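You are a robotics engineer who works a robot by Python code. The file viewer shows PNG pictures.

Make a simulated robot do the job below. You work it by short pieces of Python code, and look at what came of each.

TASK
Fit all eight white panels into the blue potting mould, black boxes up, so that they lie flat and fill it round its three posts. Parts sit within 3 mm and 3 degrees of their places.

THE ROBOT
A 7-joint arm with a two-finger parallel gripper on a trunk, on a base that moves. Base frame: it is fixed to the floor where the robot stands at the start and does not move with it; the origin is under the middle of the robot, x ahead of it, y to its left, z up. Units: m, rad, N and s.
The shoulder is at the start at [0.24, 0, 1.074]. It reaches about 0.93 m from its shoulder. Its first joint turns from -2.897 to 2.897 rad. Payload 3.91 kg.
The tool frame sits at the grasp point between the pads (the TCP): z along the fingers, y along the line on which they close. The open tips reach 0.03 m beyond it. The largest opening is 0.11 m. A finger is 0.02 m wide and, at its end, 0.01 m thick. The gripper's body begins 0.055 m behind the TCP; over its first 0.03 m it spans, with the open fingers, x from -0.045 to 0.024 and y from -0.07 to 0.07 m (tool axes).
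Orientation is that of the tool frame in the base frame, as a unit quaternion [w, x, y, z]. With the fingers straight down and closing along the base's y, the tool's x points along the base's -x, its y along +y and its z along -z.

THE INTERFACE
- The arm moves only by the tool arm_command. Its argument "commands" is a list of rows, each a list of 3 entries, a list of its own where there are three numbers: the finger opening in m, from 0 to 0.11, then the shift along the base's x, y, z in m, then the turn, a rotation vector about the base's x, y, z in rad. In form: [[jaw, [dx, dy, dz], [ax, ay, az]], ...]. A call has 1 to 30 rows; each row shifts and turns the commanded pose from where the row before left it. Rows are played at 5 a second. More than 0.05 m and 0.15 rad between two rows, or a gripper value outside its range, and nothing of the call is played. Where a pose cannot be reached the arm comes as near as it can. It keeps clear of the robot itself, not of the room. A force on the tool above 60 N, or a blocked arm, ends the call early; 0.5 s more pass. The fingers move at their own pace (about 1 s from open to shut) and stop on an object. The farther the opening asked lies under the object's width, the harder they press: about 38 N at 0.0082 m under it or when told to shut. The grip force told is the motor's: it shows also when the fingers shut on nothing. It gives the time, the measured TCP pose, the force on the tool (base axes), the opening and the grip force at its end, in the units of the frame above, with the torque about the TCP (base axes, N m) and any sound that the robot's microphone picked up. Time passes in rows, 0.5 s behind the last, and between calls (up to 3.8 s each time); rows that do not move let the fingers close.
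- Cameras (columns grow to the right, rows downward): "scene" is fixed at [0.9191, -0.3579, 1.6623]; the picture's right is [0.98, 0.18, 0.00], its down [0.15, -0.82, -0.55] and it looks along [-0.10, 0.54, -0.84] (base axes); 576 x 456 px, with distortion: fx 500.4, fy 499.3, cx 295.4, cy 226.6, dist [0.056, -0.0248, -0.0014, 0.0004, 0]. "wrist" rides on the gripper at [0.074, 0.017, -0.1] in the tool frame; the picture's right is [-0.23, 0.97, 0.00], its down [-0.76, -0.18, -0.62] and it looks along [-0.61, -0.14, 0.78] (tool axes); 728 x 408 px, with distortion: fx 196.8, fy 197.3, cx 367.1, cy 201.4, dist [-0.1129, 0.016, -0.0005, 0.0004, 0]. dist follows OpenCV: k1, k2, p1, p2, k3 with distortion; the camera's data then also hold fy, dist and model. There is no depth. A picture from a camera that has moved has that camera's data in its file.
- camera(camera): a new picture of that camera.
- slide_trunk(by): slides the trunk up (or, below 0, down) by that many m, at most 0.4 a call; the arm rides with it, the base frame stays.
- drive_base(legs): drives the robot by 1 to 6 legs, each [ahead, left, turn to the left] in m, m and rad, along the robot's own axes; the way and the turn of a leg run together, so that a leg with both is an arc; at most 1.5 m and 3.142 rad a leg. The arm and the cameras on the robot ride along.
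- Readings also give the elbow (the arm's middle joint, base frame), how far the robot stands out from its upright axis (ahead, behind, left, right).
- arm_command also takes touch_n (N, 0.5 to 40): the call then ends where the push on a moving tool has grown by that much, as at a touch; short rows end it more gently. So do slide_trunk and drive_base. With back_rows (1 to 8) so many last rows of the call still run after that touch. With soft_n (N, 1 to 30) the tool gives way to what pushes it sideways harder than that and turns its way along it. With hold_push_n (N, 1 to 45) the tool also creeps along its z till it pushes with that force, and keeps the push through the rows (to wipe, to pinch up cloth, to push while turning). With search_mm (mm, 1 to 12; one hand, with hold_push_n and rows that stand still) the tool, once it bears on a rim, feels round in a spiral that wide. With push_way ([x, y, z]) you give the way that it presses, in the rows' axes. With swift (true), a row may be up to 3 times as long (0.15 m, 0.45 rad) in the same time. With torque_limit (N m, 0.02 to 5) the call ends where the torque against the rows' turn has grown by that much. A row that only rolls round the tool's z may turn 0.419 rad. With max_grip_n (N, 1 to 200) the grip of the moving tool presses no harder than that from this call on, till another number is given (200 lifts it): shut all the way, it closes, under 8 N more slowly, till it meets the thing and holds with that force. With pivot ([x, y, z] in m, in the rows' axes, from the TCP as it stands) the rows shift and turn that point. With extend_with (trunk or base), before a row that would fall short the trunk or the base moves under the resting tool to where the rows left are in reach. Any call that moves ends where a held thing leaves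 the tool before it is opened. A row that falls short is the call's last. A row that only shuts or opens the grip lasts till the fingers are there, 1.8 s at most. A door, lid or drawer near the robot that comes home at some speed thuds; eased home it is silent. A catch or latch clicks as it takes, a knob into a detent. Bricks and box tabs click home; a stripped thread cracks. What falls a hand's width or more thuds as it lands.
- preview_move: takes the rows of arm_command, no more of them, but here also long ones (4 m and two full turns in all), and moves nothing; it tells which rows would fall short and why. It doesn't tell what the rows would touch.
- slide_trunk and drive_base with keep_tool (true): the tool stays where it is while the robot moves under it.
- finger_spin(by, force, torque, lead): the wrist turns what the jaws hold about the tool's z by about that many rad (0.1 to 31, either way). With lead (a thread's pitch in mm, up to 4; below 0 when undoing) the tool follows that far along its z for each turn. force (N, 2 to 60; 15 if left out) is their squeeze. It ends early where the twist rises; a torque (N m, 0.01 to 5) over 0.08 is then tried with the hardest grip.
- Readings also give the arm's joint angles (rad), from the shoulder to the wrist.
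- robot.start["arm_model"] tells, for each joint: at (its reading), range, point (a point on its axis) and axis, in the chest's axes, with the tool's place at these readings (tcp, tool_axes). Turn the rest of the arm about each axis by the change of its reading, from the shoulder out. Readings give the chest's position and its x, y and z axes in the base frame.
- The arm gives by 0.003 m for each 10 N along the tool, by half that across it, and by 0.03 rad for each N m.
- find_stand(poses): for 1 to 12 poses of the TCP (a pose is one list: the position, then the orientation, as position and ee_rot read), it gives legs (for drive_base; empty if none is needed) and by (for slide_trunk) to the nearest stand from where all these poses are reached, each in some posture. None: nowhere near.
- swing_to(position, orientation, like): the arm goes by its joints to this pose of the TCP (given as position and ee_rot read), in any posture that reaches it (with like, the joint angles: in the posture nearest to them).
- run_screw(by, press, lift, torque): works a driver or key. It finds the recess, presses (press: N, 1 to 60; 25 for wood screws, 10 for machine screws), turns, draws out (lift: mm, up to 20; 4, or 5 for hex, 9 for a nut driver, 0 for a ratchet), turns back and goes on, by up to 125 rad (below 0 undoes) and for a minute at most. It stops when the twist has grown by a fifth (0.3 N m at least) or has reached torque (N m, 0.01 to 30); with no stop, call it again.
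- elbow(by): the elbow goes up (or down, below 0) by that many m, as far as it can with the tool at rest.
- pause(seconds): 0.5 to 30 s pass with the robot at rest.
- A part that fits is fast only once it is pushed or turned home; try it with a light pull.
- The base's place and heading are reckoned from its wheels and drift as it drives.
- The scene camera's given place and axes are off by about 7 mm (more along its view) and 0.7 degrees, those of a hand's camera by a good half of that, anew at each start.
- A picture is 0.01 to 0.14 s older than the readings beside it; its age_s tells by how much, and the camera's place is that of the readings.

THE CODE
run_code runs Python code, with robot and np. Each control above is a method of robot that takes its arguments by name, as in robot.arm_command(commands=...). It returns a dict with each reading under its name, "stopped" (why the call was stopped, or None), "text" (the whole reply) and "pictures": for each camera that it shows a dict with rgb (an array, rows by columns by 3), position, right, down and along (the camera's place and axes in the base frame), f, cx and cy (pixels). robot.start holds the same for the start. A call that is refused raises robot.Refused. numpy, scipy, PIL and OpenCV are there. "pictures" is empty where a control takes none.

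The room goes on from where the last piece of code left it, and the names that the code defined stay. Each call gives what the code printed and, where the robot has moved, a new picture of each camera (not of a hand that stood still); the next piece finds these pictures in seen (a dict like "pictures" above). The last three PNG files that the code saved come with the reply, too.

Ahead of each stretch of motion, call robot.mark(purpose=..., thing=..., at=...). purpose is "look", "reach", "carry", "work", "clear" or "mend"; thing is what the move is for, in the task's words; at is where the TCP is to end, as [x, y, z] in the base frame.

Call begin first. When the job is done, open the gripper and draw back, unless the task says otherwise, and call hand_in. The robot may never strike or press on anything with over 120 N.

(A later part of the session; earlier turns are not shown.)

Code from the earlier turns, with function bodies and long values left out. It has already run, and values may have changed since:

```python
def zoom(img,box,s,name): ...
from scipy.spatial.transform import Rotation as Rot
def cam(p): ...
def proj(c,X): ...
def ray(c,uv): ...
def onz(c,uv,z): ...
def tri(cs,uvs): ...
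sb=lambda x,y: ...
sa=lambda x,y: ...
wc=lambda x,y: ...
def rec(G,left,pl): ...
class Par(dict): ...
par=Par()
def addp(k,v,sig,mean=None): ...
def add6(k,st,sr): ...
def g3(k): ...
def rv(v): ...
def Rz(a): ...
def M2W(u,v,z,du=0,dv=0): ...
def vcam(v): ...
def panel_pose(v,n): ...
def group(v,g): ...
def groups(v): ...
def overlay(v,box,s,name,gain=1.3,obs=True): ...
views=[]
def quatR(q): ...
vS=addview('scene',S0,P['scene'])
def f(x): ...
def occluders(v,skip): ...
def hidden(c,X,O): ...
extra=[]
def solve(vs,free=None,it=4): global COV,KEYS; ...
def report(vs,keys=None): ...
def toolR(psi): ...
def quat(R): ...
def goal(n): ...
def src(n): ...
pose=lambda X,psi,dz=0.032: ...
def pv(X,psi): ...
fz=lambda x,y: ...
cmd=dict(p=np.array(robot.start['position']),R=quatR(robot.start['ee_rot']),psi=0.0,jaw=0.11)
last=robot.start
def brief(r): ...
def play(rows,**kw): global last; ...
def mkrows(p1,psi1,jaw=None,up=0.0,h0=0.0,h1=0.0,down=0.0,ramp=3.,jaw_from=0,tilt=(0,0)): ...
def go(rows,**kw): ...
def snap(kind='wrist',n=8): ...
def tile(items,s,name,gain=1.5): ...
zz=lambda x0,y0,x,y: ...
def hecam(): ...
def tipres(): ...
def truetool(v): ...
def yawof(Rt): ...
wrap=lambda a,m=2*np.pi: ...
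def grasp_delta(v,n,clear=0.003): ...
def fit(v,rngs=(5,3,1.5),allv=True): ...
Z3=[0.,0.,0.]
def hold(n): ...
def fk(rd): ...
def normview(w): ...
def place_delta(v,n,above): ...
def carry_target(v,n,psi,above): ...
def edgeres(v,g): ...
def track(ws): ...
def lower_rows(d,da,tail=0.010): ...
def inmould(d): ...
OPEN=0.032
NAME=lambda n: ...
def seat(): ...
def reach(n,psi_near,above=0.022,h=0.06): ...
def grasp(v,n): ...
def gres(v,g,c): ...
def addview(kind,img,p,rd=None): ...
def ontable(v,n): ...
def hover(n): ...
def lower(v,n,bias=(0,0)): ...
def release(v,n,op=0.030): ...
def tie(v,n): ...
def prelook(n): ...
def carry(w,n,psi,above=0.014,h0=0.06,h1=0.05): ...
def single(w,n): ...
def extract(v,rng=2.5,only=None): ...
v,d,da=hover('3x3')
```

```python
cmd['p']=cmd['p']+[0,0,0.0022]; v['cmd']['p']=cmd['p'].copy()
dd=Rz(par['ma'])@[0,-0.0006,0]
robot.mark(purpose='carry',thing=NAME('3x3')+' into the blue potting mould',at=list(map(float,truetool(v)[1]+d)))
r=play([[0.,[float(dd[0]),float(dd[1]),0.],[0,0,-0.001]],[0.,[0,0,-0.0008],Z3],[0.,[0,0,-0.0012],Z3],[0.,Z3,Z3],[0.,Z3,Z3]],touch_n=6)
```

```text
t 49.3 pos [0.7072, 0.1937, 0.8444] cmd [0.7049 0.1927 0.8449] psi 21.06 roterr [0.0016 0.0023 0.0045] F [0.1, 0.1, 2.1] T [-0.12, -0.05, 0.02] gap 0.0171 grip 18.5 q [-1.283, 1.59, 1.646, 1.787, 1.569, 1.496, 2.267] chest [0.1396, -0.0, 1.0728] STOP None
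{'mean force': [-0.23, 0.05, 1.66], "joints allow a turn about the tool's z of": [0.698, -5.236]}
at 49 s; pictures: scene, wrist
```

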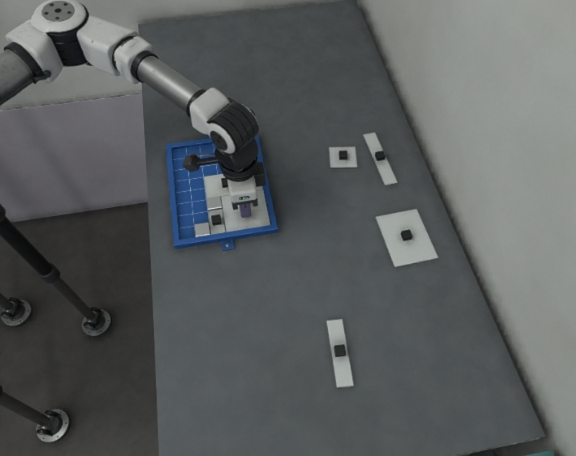

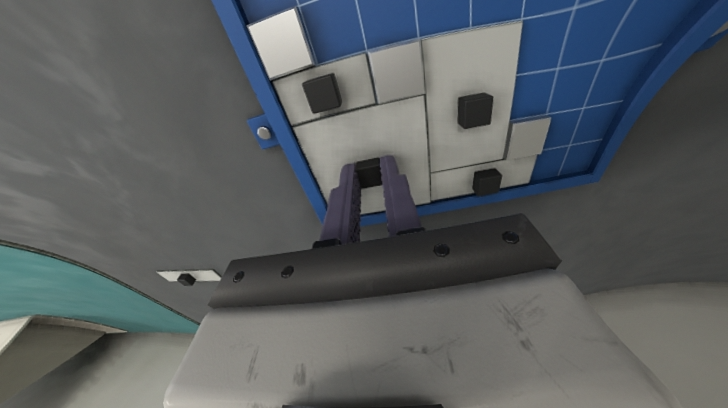

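```python
v,d,da=hover('3x3'); tile([(v['img'],(260,40,500,230))],6,'b.png',1.25)
```

```text
v21 wrist {'grid': (262, 0.1), 'posts': (60, 0.53), 'rimo': (200, 0.2), 'rimi': (94, 0.24), 'p:3x3': (113, 0.41), 'p:2x3': (219, 0.53), 'p:1x4': (50, 0.13), 'p:1x3': (45, 0.28), 'p:1x2': (98, 0.32)}
pitch 30.08±0.03; gap 2.34±0.05; th 3.21±0.10; pgap 2.54±0.16; wi -0.14±0.04; hy0 -0.02±0.12; ha0 0.89±1.19; 3x3@hx -0.07±0.21; 3x3@hy -0.07±0.11; 3x3@hz 32.75±0.61; 3x3@ha -0.48±1.18; 3x3@hrx -1.51±2.05; 3x3@hry 2.28±1.37; v21tf -0.15±0.18
delta [ 0.28  0.22 -1.06] -0.0014530128843829315 [ 0.0049 -0.0018  1.    ]
v20 tip-cmd [ 1.92  1.9  -1.31] rot [4.4 3.9 3.9]
v21 tip-cmd [ 1.92  1.42 -0.29] rot [1.2 2.3 5.1]
2x3 off [ 0.26 -0.27] deg -0.15
1x3 off [-0.3  -0.17] deg -0.19
1x2 off [ 0.02 -0.24] deg -0.09
at 49 s; pictures: a.png, b.png
```

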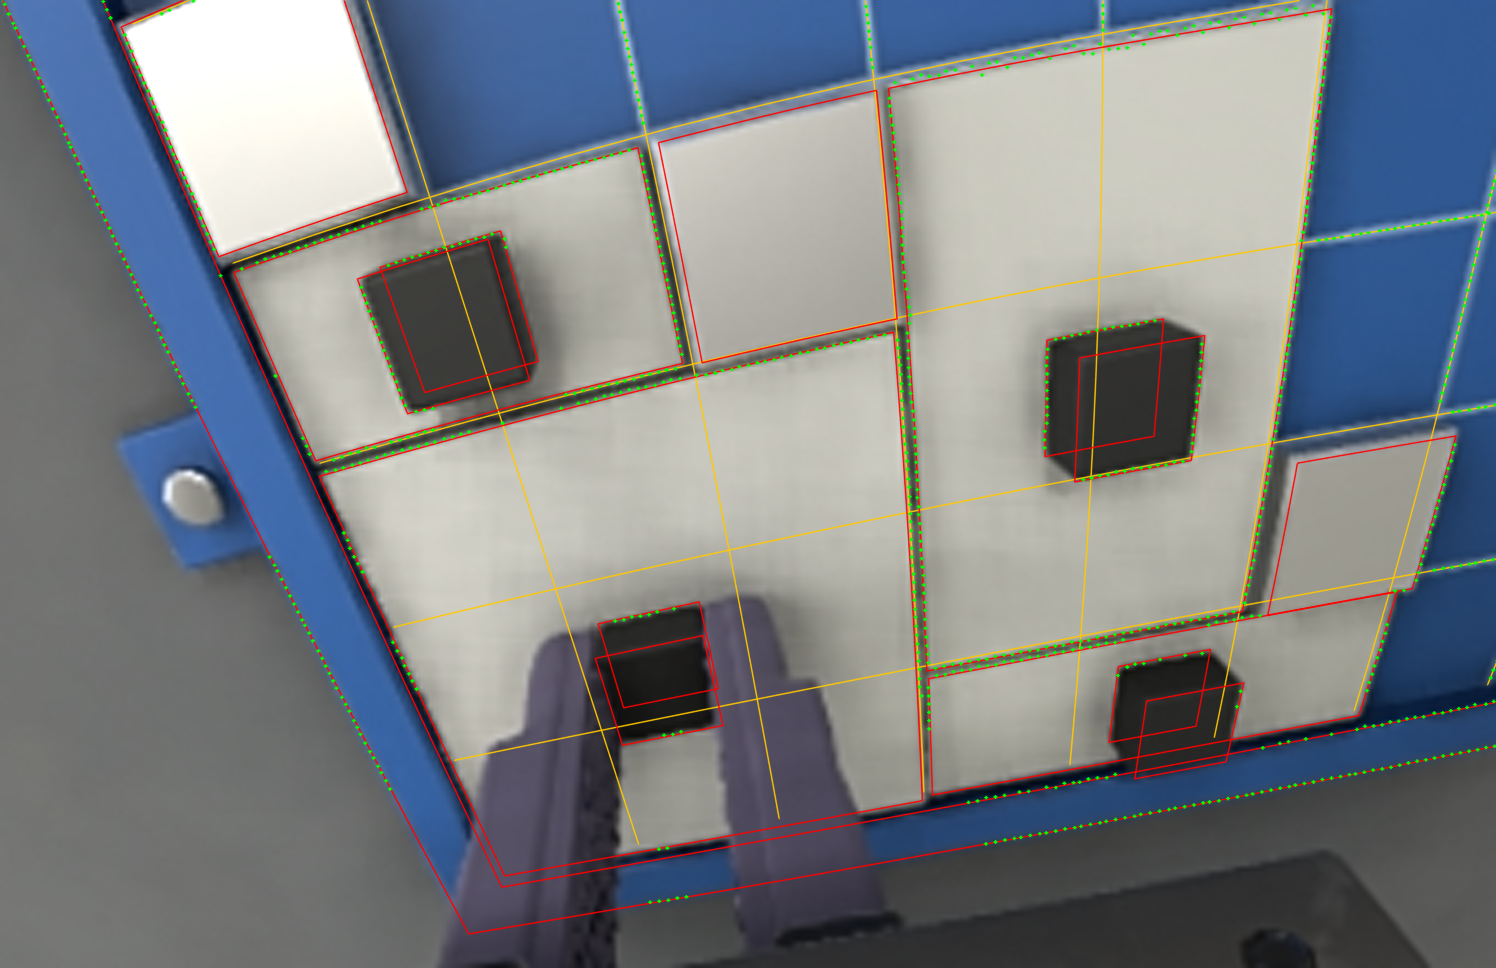

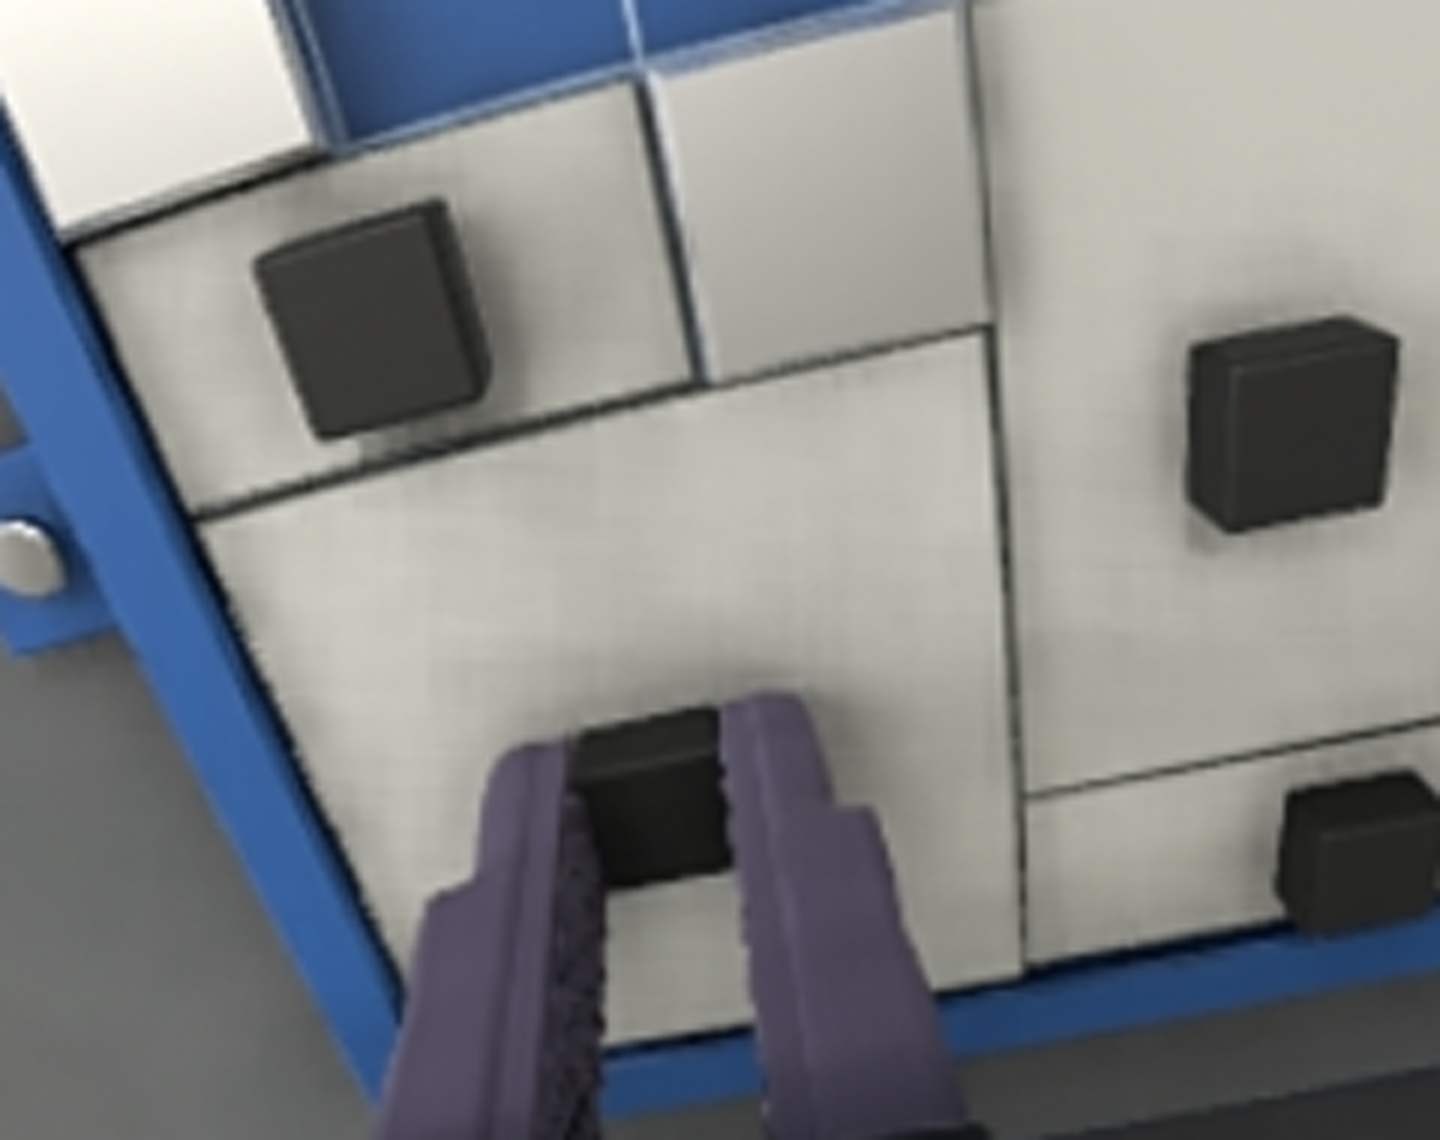

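```python
release(v,'3x3',OPEN)
robot.mark(purpose='clear',thing=NAME('3x3'),at=list(map(float,cmd['p']+[0,0,0.065])))
play([[OPEN,[0,0,z],Z3] for z in(0.008,0.02,0.025,0.012)])
robot.mark(purpose='reach',thing=NAME('2x2')+', by its black box',at=list(map(float,src('2x2')[0]+[0,0,0.0325])))
def drive(leg):
    global last
    b0=np.array(last['robot x, y, heading']); last=robot.drive_base(legs=[leg]); print(last['text'])
    b1=np.array(last['robot x, y, heading']); dth=b1[2]-b0[2]
    cmd['p']=Rz(dth)@(cmd['p']-[b0[0],b0[1],0])+[b1[0],b1[1],0]; cmd['psi']+=dth; brief(last)
drive([0.163,-0.09,0.35])
```

```text
t 50.1 pos [0.7067, 0.1932, 0.8428] cmd [0.7049 0.1927 0.8449] psi 21.06 roterr [0.0016 0.0023 0.0045] F [-0.6, -0.1, -0.3] T [-0.01, -0.01, 0.03] gap 0.032 grip 0.0 q [-1.285, 1.588, 1.648, 1.787, 1.569, 1.494, 2.267] chest [0.1397, -0.0, 1.0728] STOP None
{'mean force': [-0.05, -0.03, 0.56], "joints allow a turn about the tool's z of": [0.698, -5.236]}
t 51.3 pos [0.7071, 0.194, 0.9079] cmd [0.7049 0.1927 0.9099] psi 21.06 roterr [0.0016 0.0023 0.0045] F [-0.5, -0.5, 0.1] T [0.0, -0.03, -0.02] gap 0.032 grip 0.0 q [-1.288, 1.672, 1.55, 1.784, 1.468, 1.571, 2.274] chest [0.1397, -0.0, 1.0728] STOP None
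{"joints allow a turn about the tool's z of": [0.698, -5.411]}
clock: 53.1
position: [0.7677, 0.3656, 0.9096]
ee_rot: [0.0, -0.356, 0.935, 0.001]
force: [0.3, -0.7, -0.1]
ft_torque: [0.0, 0.02, -0.04]
finger_gap: 0.032
grasp_force: 0.1
joint angles: [-1.288, 1.672, 1.55, 1.782, 1.468, 1.571, 2.274]
elbow: [0.4053, 0.3861, 1.1131]
trunk travel left (down, up): [-0.588, 0.094]
robot x, y, heading: [0.1677, -0.058, 0.355]
stands out: [0.757, 0.34, 0.402, 0.34]
chest position: [0.3034, -0.0128, 1.0732]
chest axes: [[0.9379, 0.3468, -0.0003], [-0.3468, 0.9379, 0.0001], [0.0003, 0.0, 1.0]]
t 53.1 pos [0.7677, 0.3656, 0.9096] cmd [0.757  0.3701 0.9099] psi 41.57 roterr [0.0019 0.0007 0.0021] F [0.3, -0.7, -0.1] T [0.0, 0.02, -0.04] gap 0.032 grip 0.1 q [-1.288, 1.672, 1.55, 1.782, 1.468, 1.571, 2.274] chest [0.3034, -0.0128, 1.0732] STOP None
at 53 s; pictures: scene, wrist
```

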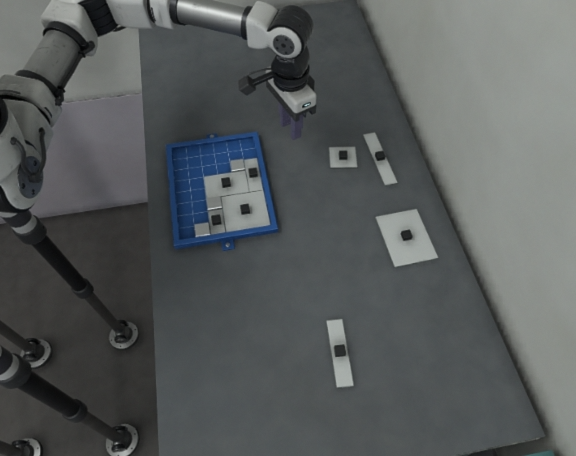

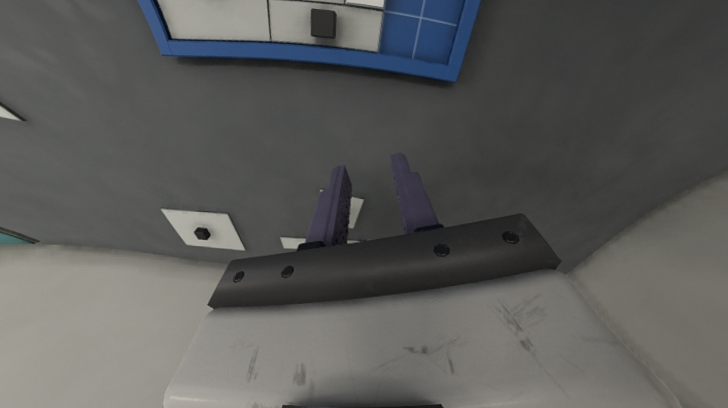

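```python
OFF=np.array([0.0013,0.0013,-0.0013]); cmd['p']=np.array(last['position'])-OFF
EP=dict(k=None)
def newepoch(k,init=(0,0,0)):
    EP['k']=k; addp(k+'x',init[0],0.02); addp(k+'y',init[1],0.02); addp(k+'a',init[2],0.03)
PIV=np.array([0.7,0.25,0])
def o2w(X,k): return Rz(par[k+'a'])@(X-PIV)+PIV+[par[k+'x'],par[k+'y'],0]
def w2o(X):
    k=EP['k']; return Rz(-par[k+'a'])@(X-PIV-[par[k+'x'],par[k+'y'],0])+PIV
_addview4=addview
def addview(kind,img,p,rd=None):
    v=_addview4(kind,img,p,rd); k=EP['k']; i=v['id']
    if k and kind=='wrist':
        e=o2w(v['tcp'],k)-v['tcp']; addp(i+'t0',e[0],0.1); addp(i+'t1',e[1],0.1); addp(i+'r2',par[k+'a'],0.2)
        def f():
            e=o2w(v['tcp'],k)-v['tcp']; return np.array([(par[i+'t0']-e[0])/0.0007,(par[i+'t1']-e[1])/0.0007,(par[i+'r2']-par[k+'a'])/0.002])
        extra.append(f)
    return v
def fit(v,rngs=(5,3,1.5),allv=True):
    for rng in rngs:
        extract(v,rng,only=(lambda g:g.startswith('p:') or g in('grid','rimo')) if rng>3 else None)
        solve([v],free=lambda k:k.startswith(v['id']+'t') or k.startswith(v['id']+'r') or k.startswith(EP['k']) or any(k.startswith(n+'@h') for n,s in v['state'].items() if s=='h'),it=4)
    if allv: solve(views,it=2); extract(v,1.5); solve(views,it=2)
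newepoch('B1'); v=snap(); overlay(v,(100,0,600,270),3,'b.png'); fit(v,(12,8,5,3,1.5),allv=False); report([v]); overlay(v,(100,0,600,270),3,'a.png')
```

```text
v22 wrist {'grid': (63, 0.08), 'rimo': (194, 0.19), 'rimi': (33, 0.33), 'p:3x4': (99, 0.14), 'p:3x3': (65, 0.26), 'p:1x5': (6, 0.27), 'p:2x2': (4, 0.24), 'p:1x3': (99, 0.31)}
B1x 2.09±0.74; B1y -0.92±0.72; B1a -5.90±2.02; v22t0 2.78±0.08; v22r0 -1.12±0.93; v22t1 -1.32±0.11; v22r1 1.49±0.54; v22t2 -0.17±0.14; v22r2 -5.92±0.29; v22tf -0.12±0.13
at 53 s; pictures: b.png, a.png
```

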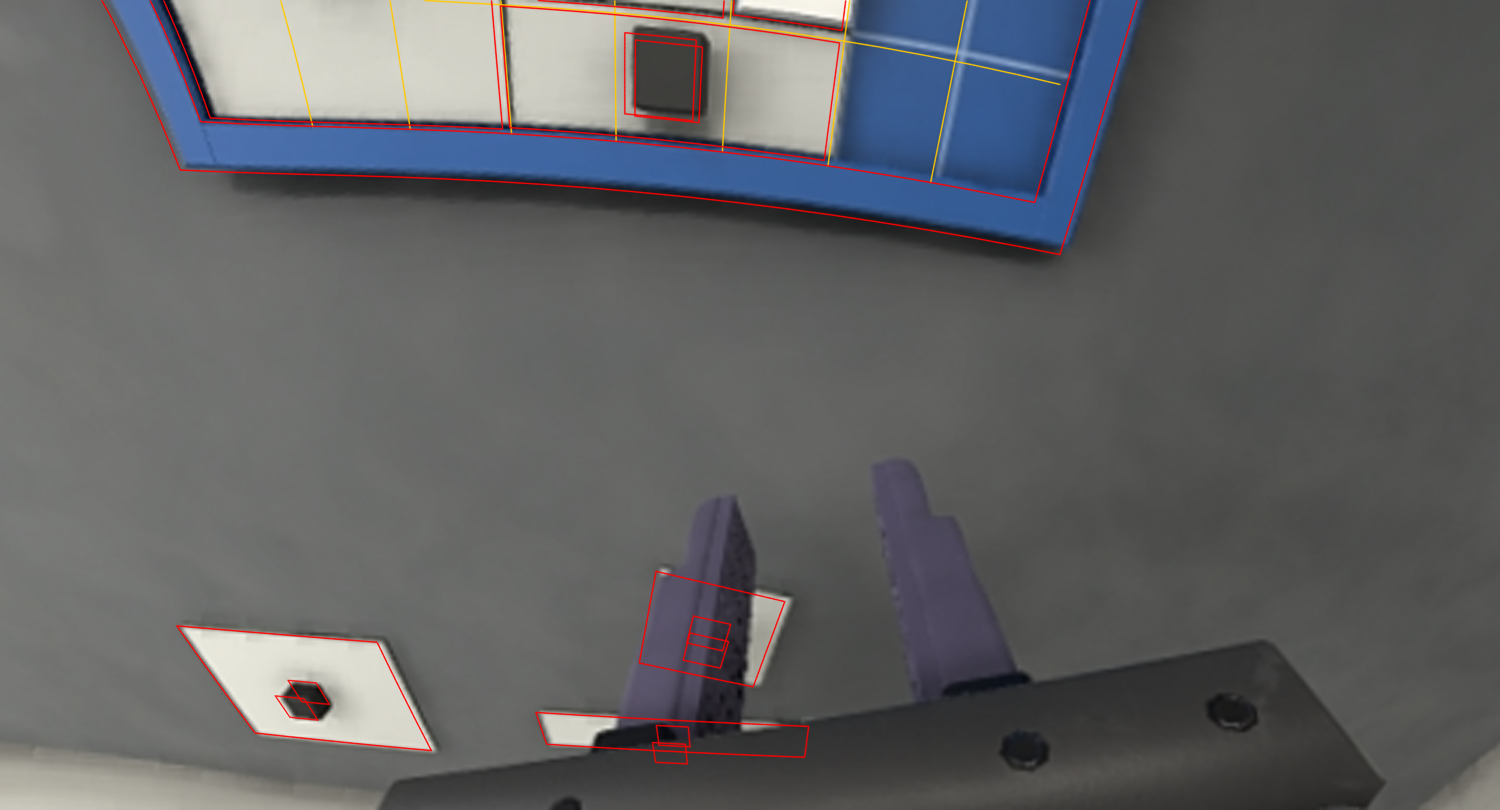

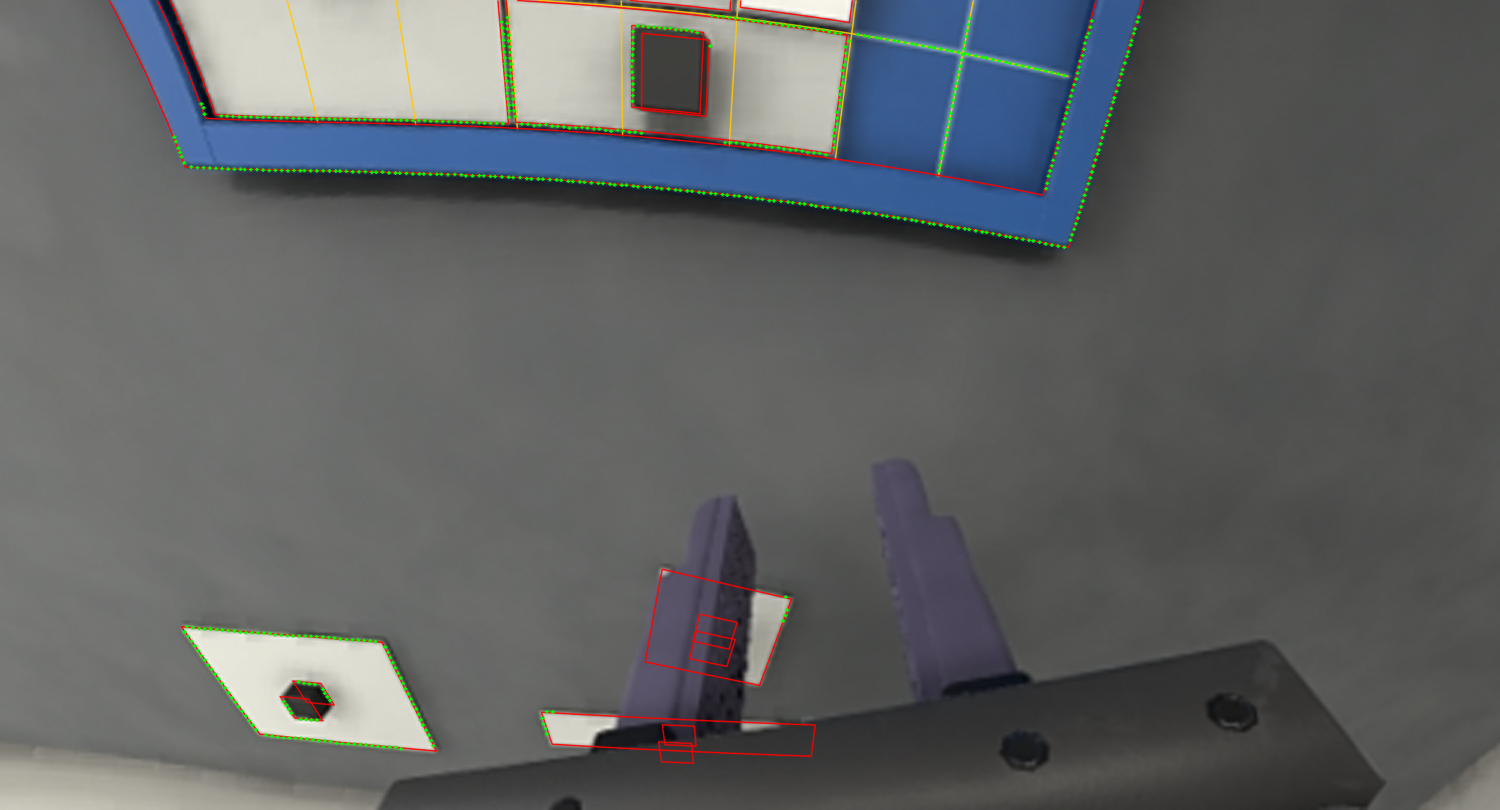

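```python
def reach_rows(n,psi_near,above=0.022,h0=0.05,h1=0.05,up=0.02):
    s,a=src(n); psi=psi_near+wrap(a-par[EP['k']+'a']-psi_near,np.pi/2)
    return mkrows(w2o(s)+[0,0,0.0325+above]-OFF,psi,jaw=OPEN,up=up,h0=h0,h1=h1,jaw_from=3)
def reach(n,psi_near,**kw):
    robot.mark(purpose='reach',thing=NAME(n)+', by its black box',at=list(map(float,w2o(src(n)[0])+[0,0,0.0325])))
    return go(reach_rows(n,psi_near,**kw))
def carry_goal(n,psi_near,above):
    g,b=goal(n); psi=psi_near+wrap(b-par[n+'@ha']-psi_near,np.pi/2)
    t=g+[0,0,above]-toolR(psi)@[par[n+'@hx'],par[n+'@hy'],par[n+'@hz']]
    return w2o(t)-OFF,psi-par[EP['k']+'a']
def carry(n,psi_near,above=0.014,h0=0.06,h1=0.05,up=0.02):
    tg,psi=carry_goal(n,psi_near,above)
    robot.mark(purpose='carry',thing=NAME(n)+' into the blue potting mould',at=list(map(float,tg+OFF-[0,0,above])))
    return go(mkrows(tg,psi,up=up,h0=h0,h1=h1,down=0.012))
def track(ws):
    for w in ws:
        Rt,t=truetool(w); print(w['id'],'tip-cmd',((w2o(t+Rt@[0,0,.032])+[0,0,.032]-w['cmd']['p'])*1000).round(2),'rot',(Rot.from_matrix(Rt@toolR(w['cmd']['psi']+par[EP['k']+'a']).T).as_rotvec()*1000).round(1))
r=reach('2x2',np.radians(11),h0=0.0,h1=0.03,up=0)
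```

```text
t 55.0 pos [0.8819, 0.3812, 0.8565] cmd [0.8802 0.3787 0.8584] psi 11.44 roterr [0.0016 0.0042 0.0046] F [-0.1, -0.3, 0.5] T [-0.02, -0.05, 0.0] gap 0.032 grip 0.1 q [-0.963, 1.59, 1.625, 1.367, 1.541, 1.525, 2.89] chest [0.3037, -0.013, 1.0733] STOP None
{"joints allow a turn about the tool's z of": [0.0, -5.934]}
at 55 s; pictures: scene, wrist
```

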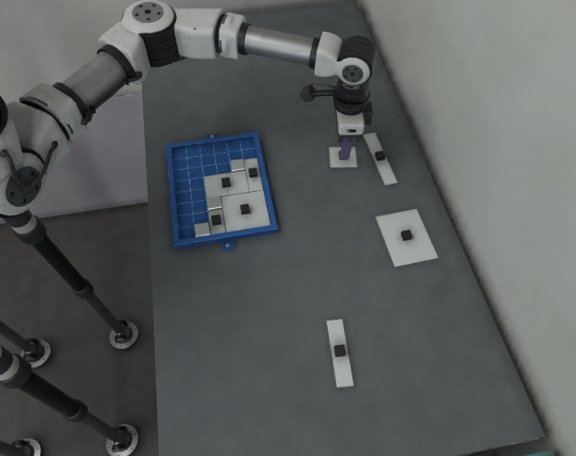

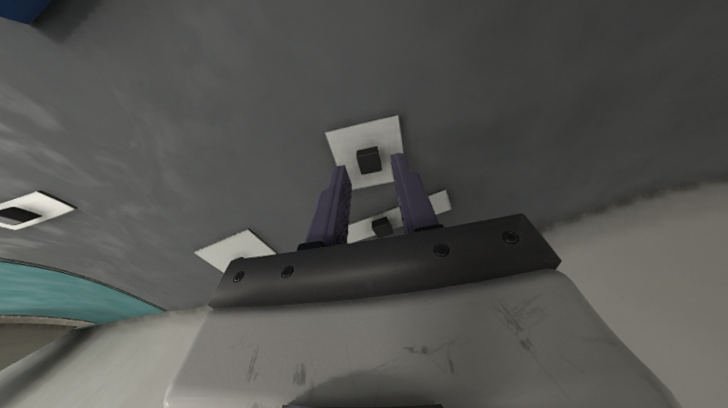

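```python
v=prelook('2x2'); d,da=grasp_delta(v,'2x2',0.0025); assert np.hypot(d[0],d[1])<0.004 and -0.025<d[2]<-0.019
w=grasp(v,'2x2'); r=carry('2x2',par['ma'],h0=0.035,h1=0.03)
```

```text
v23 wrist {'p:3x4': (55, 0.18), 'p:1x5': (4, 0.08), 'p:2x2': (68, 0.13)}
Ht2 0.61±0.53; pitch 30.09±0.03; zp 802.68±0.63; B1x 2.06±0.60; B1y -1.09±0.61; B1a -6.18±1.54; v23t0 2.89±0.34; v23r0 -0.44±1.00; v23t1 -2.45±0.36; v23r1 -0.09±1.67; v23t2 -0.41±0.27; v23r2 -6.23±0.89; v23tf 0.31±0.17
(array([ 0.0002, -0.0005, -0.0209]), np.float64(-0.003002588417718721))
v23 tip-cmd [ 1.01  1.95 -2.32] rot [0.7 4.3 4. ]
3x3 off [-0.24 -0.19] deg 0.09
2x3 off [ 0.26 -0.27] deg -0.15
1x3 off [-0.4  -0.11] deg -0.18
1x2 off [ 0.02 -0.25] deg -0.09
t 57.4 pos [0.8809, 0.3805, 0.8363] cmd [0.8804 0.3782 0.8375] psi 11.27 roterr [ 0.      0.     -0.0023] F [-0.4, -0.5, 0.0] T [0.01, 0.03, 0.0] gap 0.0171 grip 18.8 q [-0.962, 1.564, 1.648, 1.363, 1.562, 1.496, 2.897] chest [0.3037, -0.013, 1.0733] STOP None
{'mean force': [-0.29, 0.02, 0.33], "joints allow a turn about the tool's z of": [0.0, -5.76]}
v24 wrist {'p:3x4': (48, 0.13), 'p:2x2': (60, 0.14)}
2x2@hx 0.26±0.24; 2x2@hy -0.14±0.13; 2x2@hz 32.55±0.64; 2x2@ha 0.77±1.83; 2x2@hrx 1.75±1.60; 2x2@hry -1.37±2.06
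t 59.6 pos [0.6581, 0.3566, 0.8573] cmd [0.6573 0.3539 0.8587] psi 21.53 roterr [ 0.0043 -0.0012  0.0026] F [0.7, 0.5, 0.3] T [-0.02, 0.01, 0.01] gap 0.0171 grip 18.2 q [-1.593, 1.609, 1.625, 2.086, 1.567, 1.506, 2.625] chest [0.3038, -0.013, 1.0733] STOP None
{"joints allow a turn about the tool's z of": [0.349, -5.585]}
at 60 s; pictures: scene, wrist, a.png
```

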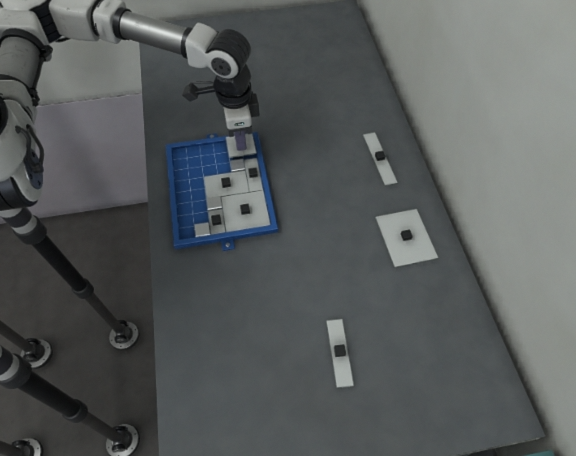

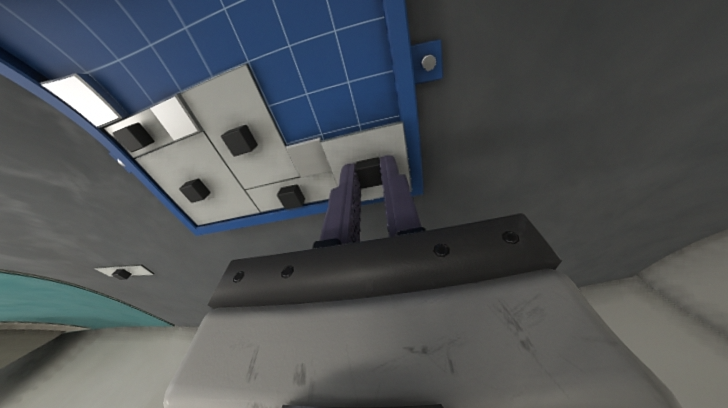

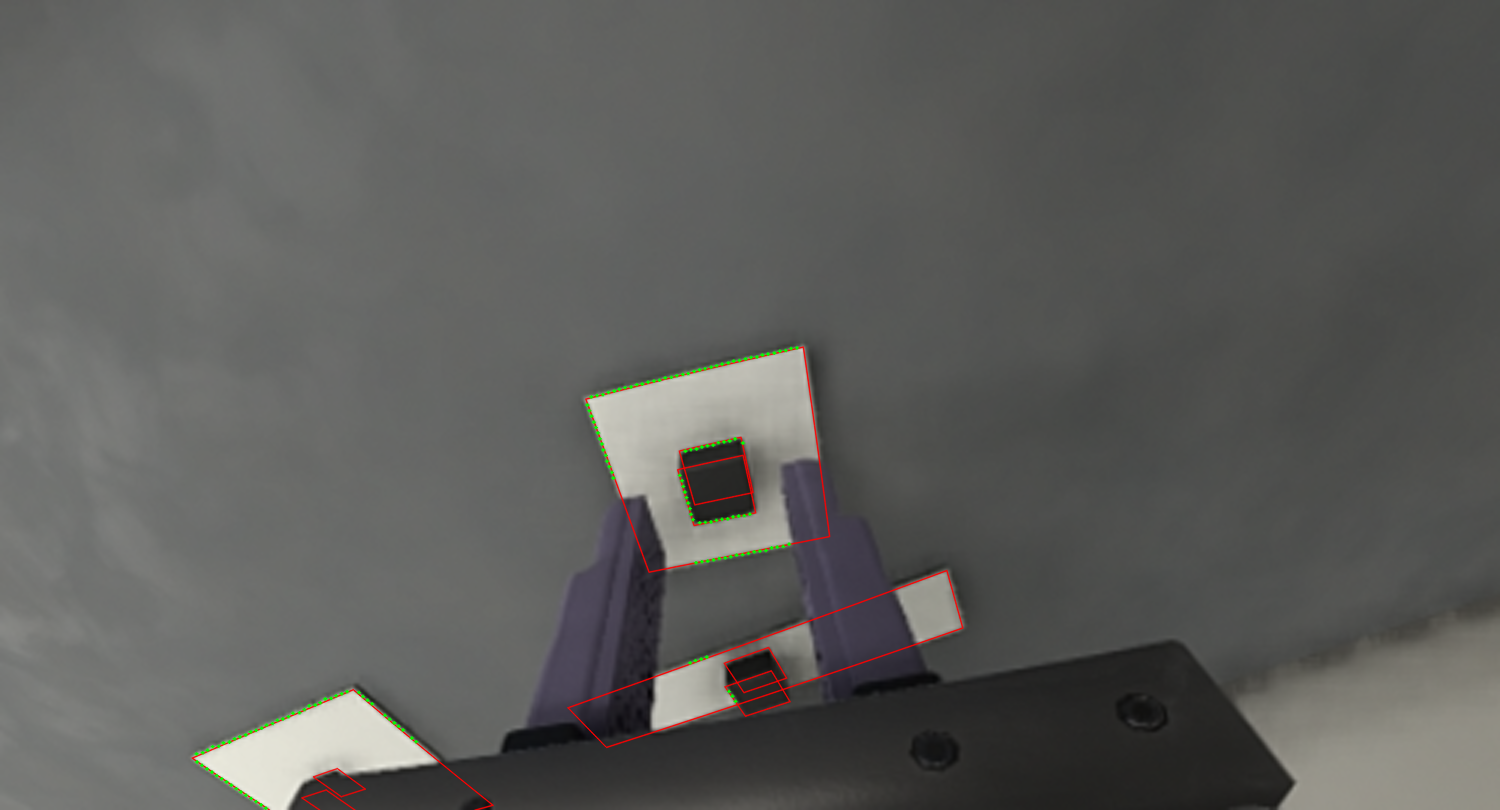

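```python
GAIN=1.18
def snap(kind='wrist',n=8):
    rs=[robot.camera(camera=kind)['pictures'][kind] for i in range(n)]
    return addview(kind,(GAIN if kind=='wrist' else 1)*np.mean([p['rgb'].astype(np.float32) for p in rs],0),rs[-1],last)
for q in views[-2:]:
    q['img']=q['img']*GAIN; q.pop('coef'); extract(q,1.5)
def hover(n):
    v=snap(); fit(v); report([v],lambda k:k.startswith(n+'@h') or k in('pitch','gap','th','wi',v['id']+'tf') or k.startswith(v['id'])); d,da,nz=place_delta(v,n,0); print('delta',inmould(d),da,nz); track(views[-2:]); seat()
    overlay(v,(200,10,560,240),4.2,'a.png',gain=1.1); return v,d,da
v,d,da=hover('2x2')
```

```text
v25 wrist {'grid': (447, 0.1), 'rimo': (168, 0.28), 'rimi': (81, 0.7), 'p:3x3': (117, 0.13), 'p:2x3': (155, 0.49), 'p:2x2': (81, 0.25), 'p:1x4': (29, 0.13), 'p:1x3': (53, 0.21), 'p:1x2': (38, 0.23)}
pitch 30.08±0.03; gap 2.33±0.05; th 3.20±0.08; wi -0.09±0.03; 2x2@hx 0.20±0.21; 2x2@hy -0.04±0.11; 2x2@hz 32.52±0.60; 2x2@ha -0.19±1.58; 2x2@hrx 1.24±1.33; 2x2@hry -3.27±1.64; v25t0 2.11±0.28; v25r0 0.55±0.73; v25t1 -2.14±0.26; v25r1 -0.26±0.71; v25t2 0.29±0.18; v25r2 -4.80±0.55; v25tf 0.13±0.16
delta [  0.66  -0.97 -13.48] -0.003333503436998786 [-0.0046 -0.004   1.    ]
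v24 tip-cmd [ 1.26  2.41 -2.26] rot [ 0.9  3.2 -0.6]
v25 tip-cmd [ 0.46  2.35 -1.84] rot [ 4.  -1.1  3.6]
3x3 off [-0.28 -0.12] deg 0.03
2x3 off [ 0.25 -0.25] deg -0.19
1x3 off [-0.38 -0.12] deg -0.2
1x2 off [ 0.02 -0.27] deg -0.1
at 60 s; pictures: a.png
```

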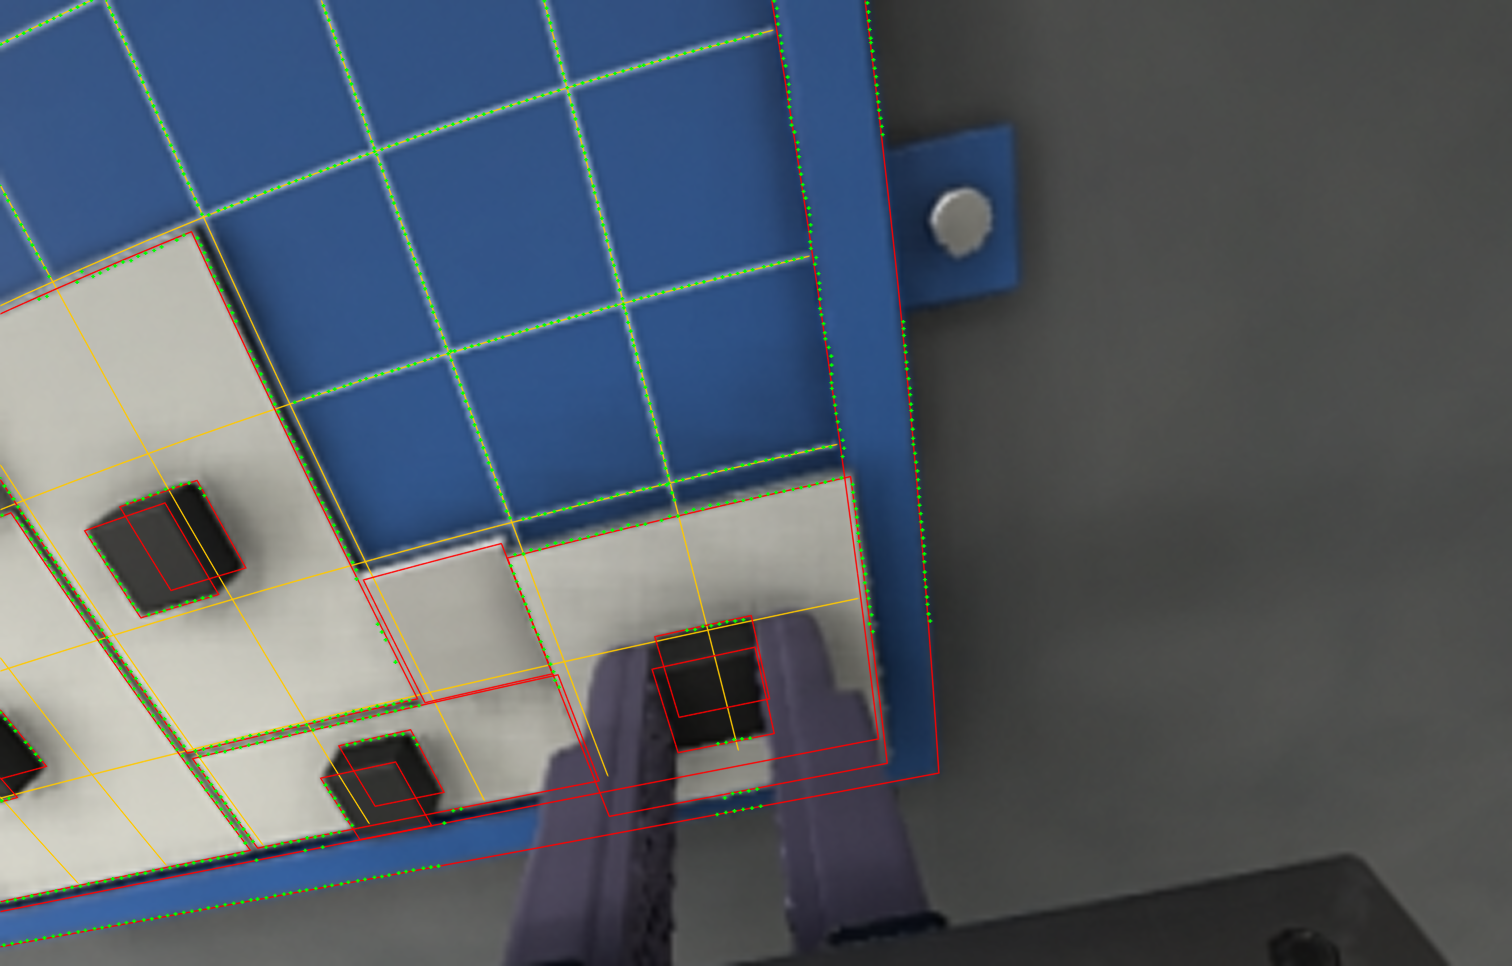

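```python
def lower(v,n,bias=(0,0)):
    d,da,_=place_delta(v,n,0.0002); d=d+Rz(par['ma'])@[bias[0],bias[1],0]; print(inmould(d),da)
    j=cmd['jaw']; z1=d[2]+0.008
    rows=[[j,[float(d[0]*f),float(d[1]*f),float(z1*g)],[0,0,float(da*f)]] for f,g in((.7,.3),(.3,.33),(0,.37))]+[[j,[0,0,-0.008*g],Z3] for g in(.27,.28,.27,.18)]+[[j,Z3,Z3]]*2
    return play(rows,touch_n=6)
r=lower(v,'2x2',(-0.0002,-0.0002))
```

```text
[  0.46  -1.17 -13.28] -0.003333503436998786
t 61.6 pos [0.658, 0.3553, 0.8438] cmd [0.6581 0.3529 0.8454] psi 21.34 roterr [0.0039 0.0007 0.0059] F [-0.3, -0.6, 2.4] T [-0.04, 0.02, 0.0] gap 0.0171 grip 17.9 q [-1.587, 1.593, 1.651, 2.084, 1.592, 1.491, 2.62] chest [0.3036, -0.013, 1.0733] STOP None
{'mean force': [0.21, 0.43, 2.1], "joints allow a turn about the tool's z of": [0.349, -5.585]}
at 62 s; pictures: scene, wrist
```

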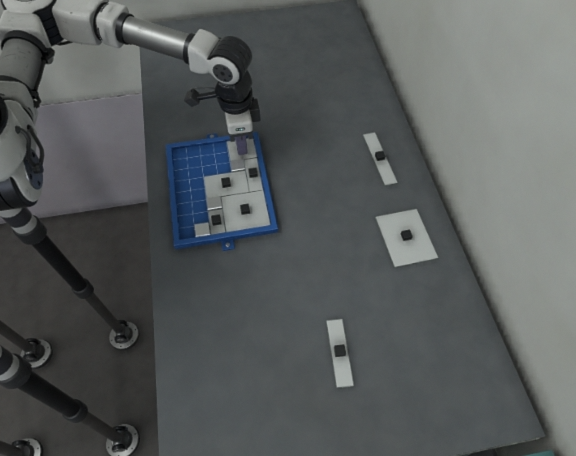

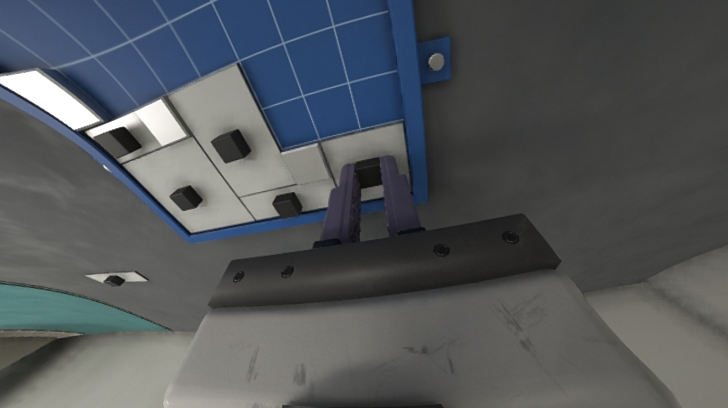

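```python
v,d,da=hover('2x2')
```

```text
v26 wrist {'grid': (378, 0.09), 'rimo': (167, 0.29), 'rimi': (92, 0.71), 'p:3x3': (121, 0.16), 'p:2x3': (150, 0.52), 'p:2x2': (75, 0.17), 'p:1x4': (27, 0.14), 'p:1x3': (56, 0.36), 'p:1x2': (32, 0.22)}
pitch 30.08±0.03; gap 2.32±0.05; th 3.20±0.07; wi -0.07±0.03; 2x2@hx 0.20±0.21; 2x2@hy -0.05±0.11; 2x2@hz 32.52±0.60; 2x2@ha -0.32±1.48; 2x2@hrx 1.18±1.32; 2x2@hry -3.32±1.62; v26t0 3.71±0.27; v26r0 -0.48±0.73; v26t1 -1.25±0.26; v26r1 -0.38±0.68; v26t2 0.06±0.18; v26r2 -4.74±0.56; v26tf 0.29±0.16
delta [-0.2   0.22 -0.35] -0.0032892934381172356 [-0.0026 -0.0035  1.    ]
v25 tip-cmd [ 0.22  2.33 -1.85] rot [ 4.  -1.   3.5]
v26 tip-cmd [ 0.62  2.46 -1.71] rot [3.4 0.9 7. ]
3x3 off [-0.23 -0.12] deg 0.01
2x3 off [ 0.24 -0.24] deg -0.2
1x3 off [-0.36 -0.14] deg -0.21
1x2 off [ 0.02 -0.27] deg -0.1
at 62 s; pictures: a.png
```

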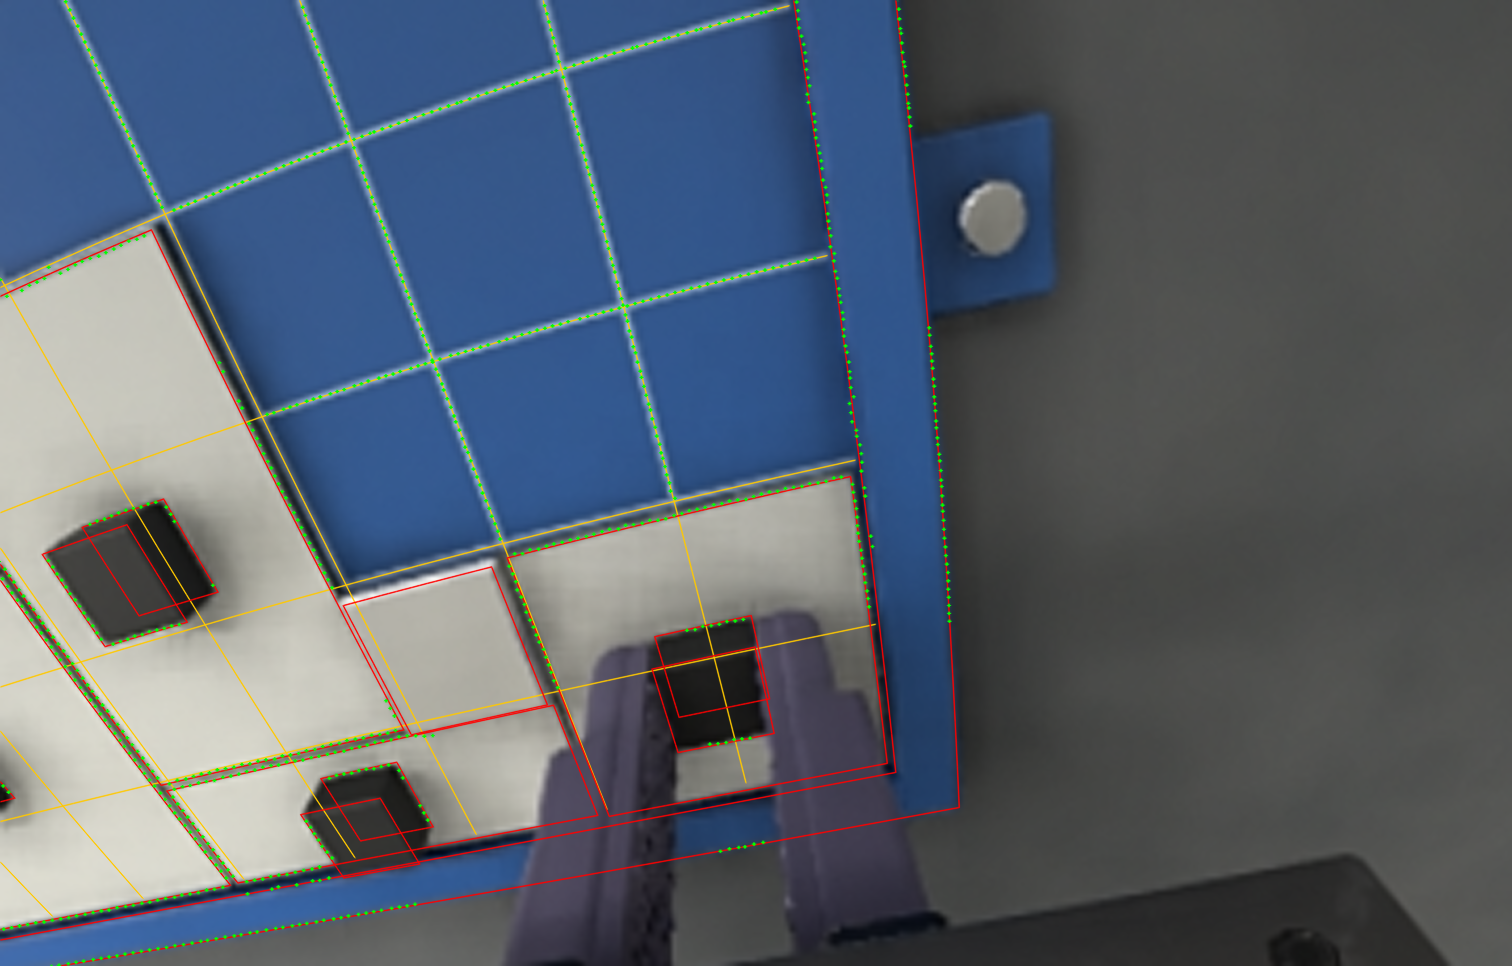

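```python
release(v,'2x2',0.029); OFF=np.array([0.0012,0.0018,-0.002]); r=reach('3x4',np.radians(23),h0=0.04,h1=0.04)
```

```text
t 62.4 pos [0.6586, 0.3548, 0.842] cmd [0.6581 0.3529 0.8454] psi 21.34 roterr [ 0.0012  0.0043 -0.0004] F [0.8, -0.5, -0.6] T [0.0, 0.04, 0.03] gap 0.029 grip 0.0 q [-1.587, 1.593, 1.653, 2.084, 1.593, 1.489, 2.625] chest [0.3036, -0.013, 1.0732] STOP None
{'mean force': [0.03, 0.01, 1.15], "joints allow a turn about the tool's z of": [0.349, -5.585]}
t 65.4 pos [1.0312, 0.1993, 0.8577] cmd [1.0299 0.1961 0.8592] psi 23.45 roterr [ 0.0016  0.0024 -0.0004] F [0.8, -0.8, -0.7] T [0.05, -0.01, -0.03] gap 0.0321 grip 0.0 q [-0.436, 1.592, 1.641, 1.044, 1.517, 1.524, 2.482] chest [0.3037, -0.013, 1.0732] STOP None
{"joints allow a turn about the tool's z of": [0.524, -5.411]}
at 65 s; pictures: scene, wrist
```

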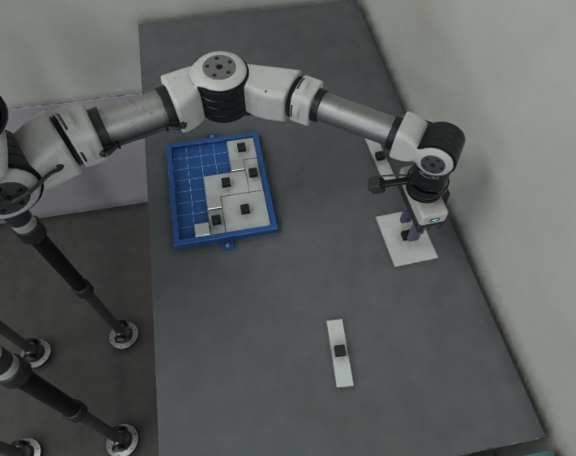

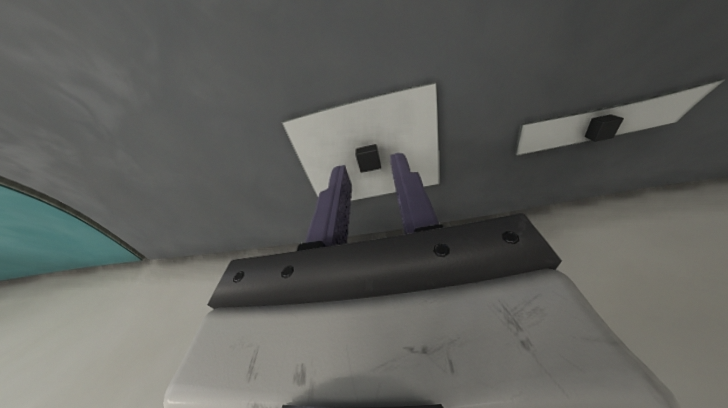

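```python
v=prelook('3x4')
print(robot.preview_move(commands=mkrows(w2o(goal('3x4')[0])+[0,0,0.033],par['ma']+np.pi/2,h0=0.05,h1=0.05,down=0.02))['text'])
```

```text
v27 wrist {'p:3x4': (166, 0.16), 'p:1x5': (85, 0.14)}
Ht2 0.64±0.52; pitch 30.09±0.02; zp 802.75±0.61; B1x 2.42±0.39; B1y -1.66±0.40; B1a -5.19±0.92; v27t0 2.62±0.33; v27r0 1.90±0.98; v27t1 -3.64±0.35; v27r1 -3.79±1.47; v27t2 -0.13±0.16; v27r2 -5.51±0.86; v27tf 0.37±0.17
(array([-0.0006, -0.0009, -0.0223]), np.float64(-0.00012235431087059823))
v27 tip-cmd [ 1.57  2.86 -1.7 ] rot [ 2.6 -1.2  0. ]
3x3 off [-0.23 -0.11] deg 0.01
2x3 off [ 0.24 -0.24] deg -0.19
2x2 off [ 0.17 -0.22] deg 0.18
1x3 off [-0.37 -0.14] deg -0.21
1x2 off [ 0.02 -0.27] deg -0.1
every row is in reach
at 65 s; pictures: scene, wrist, a.png
```

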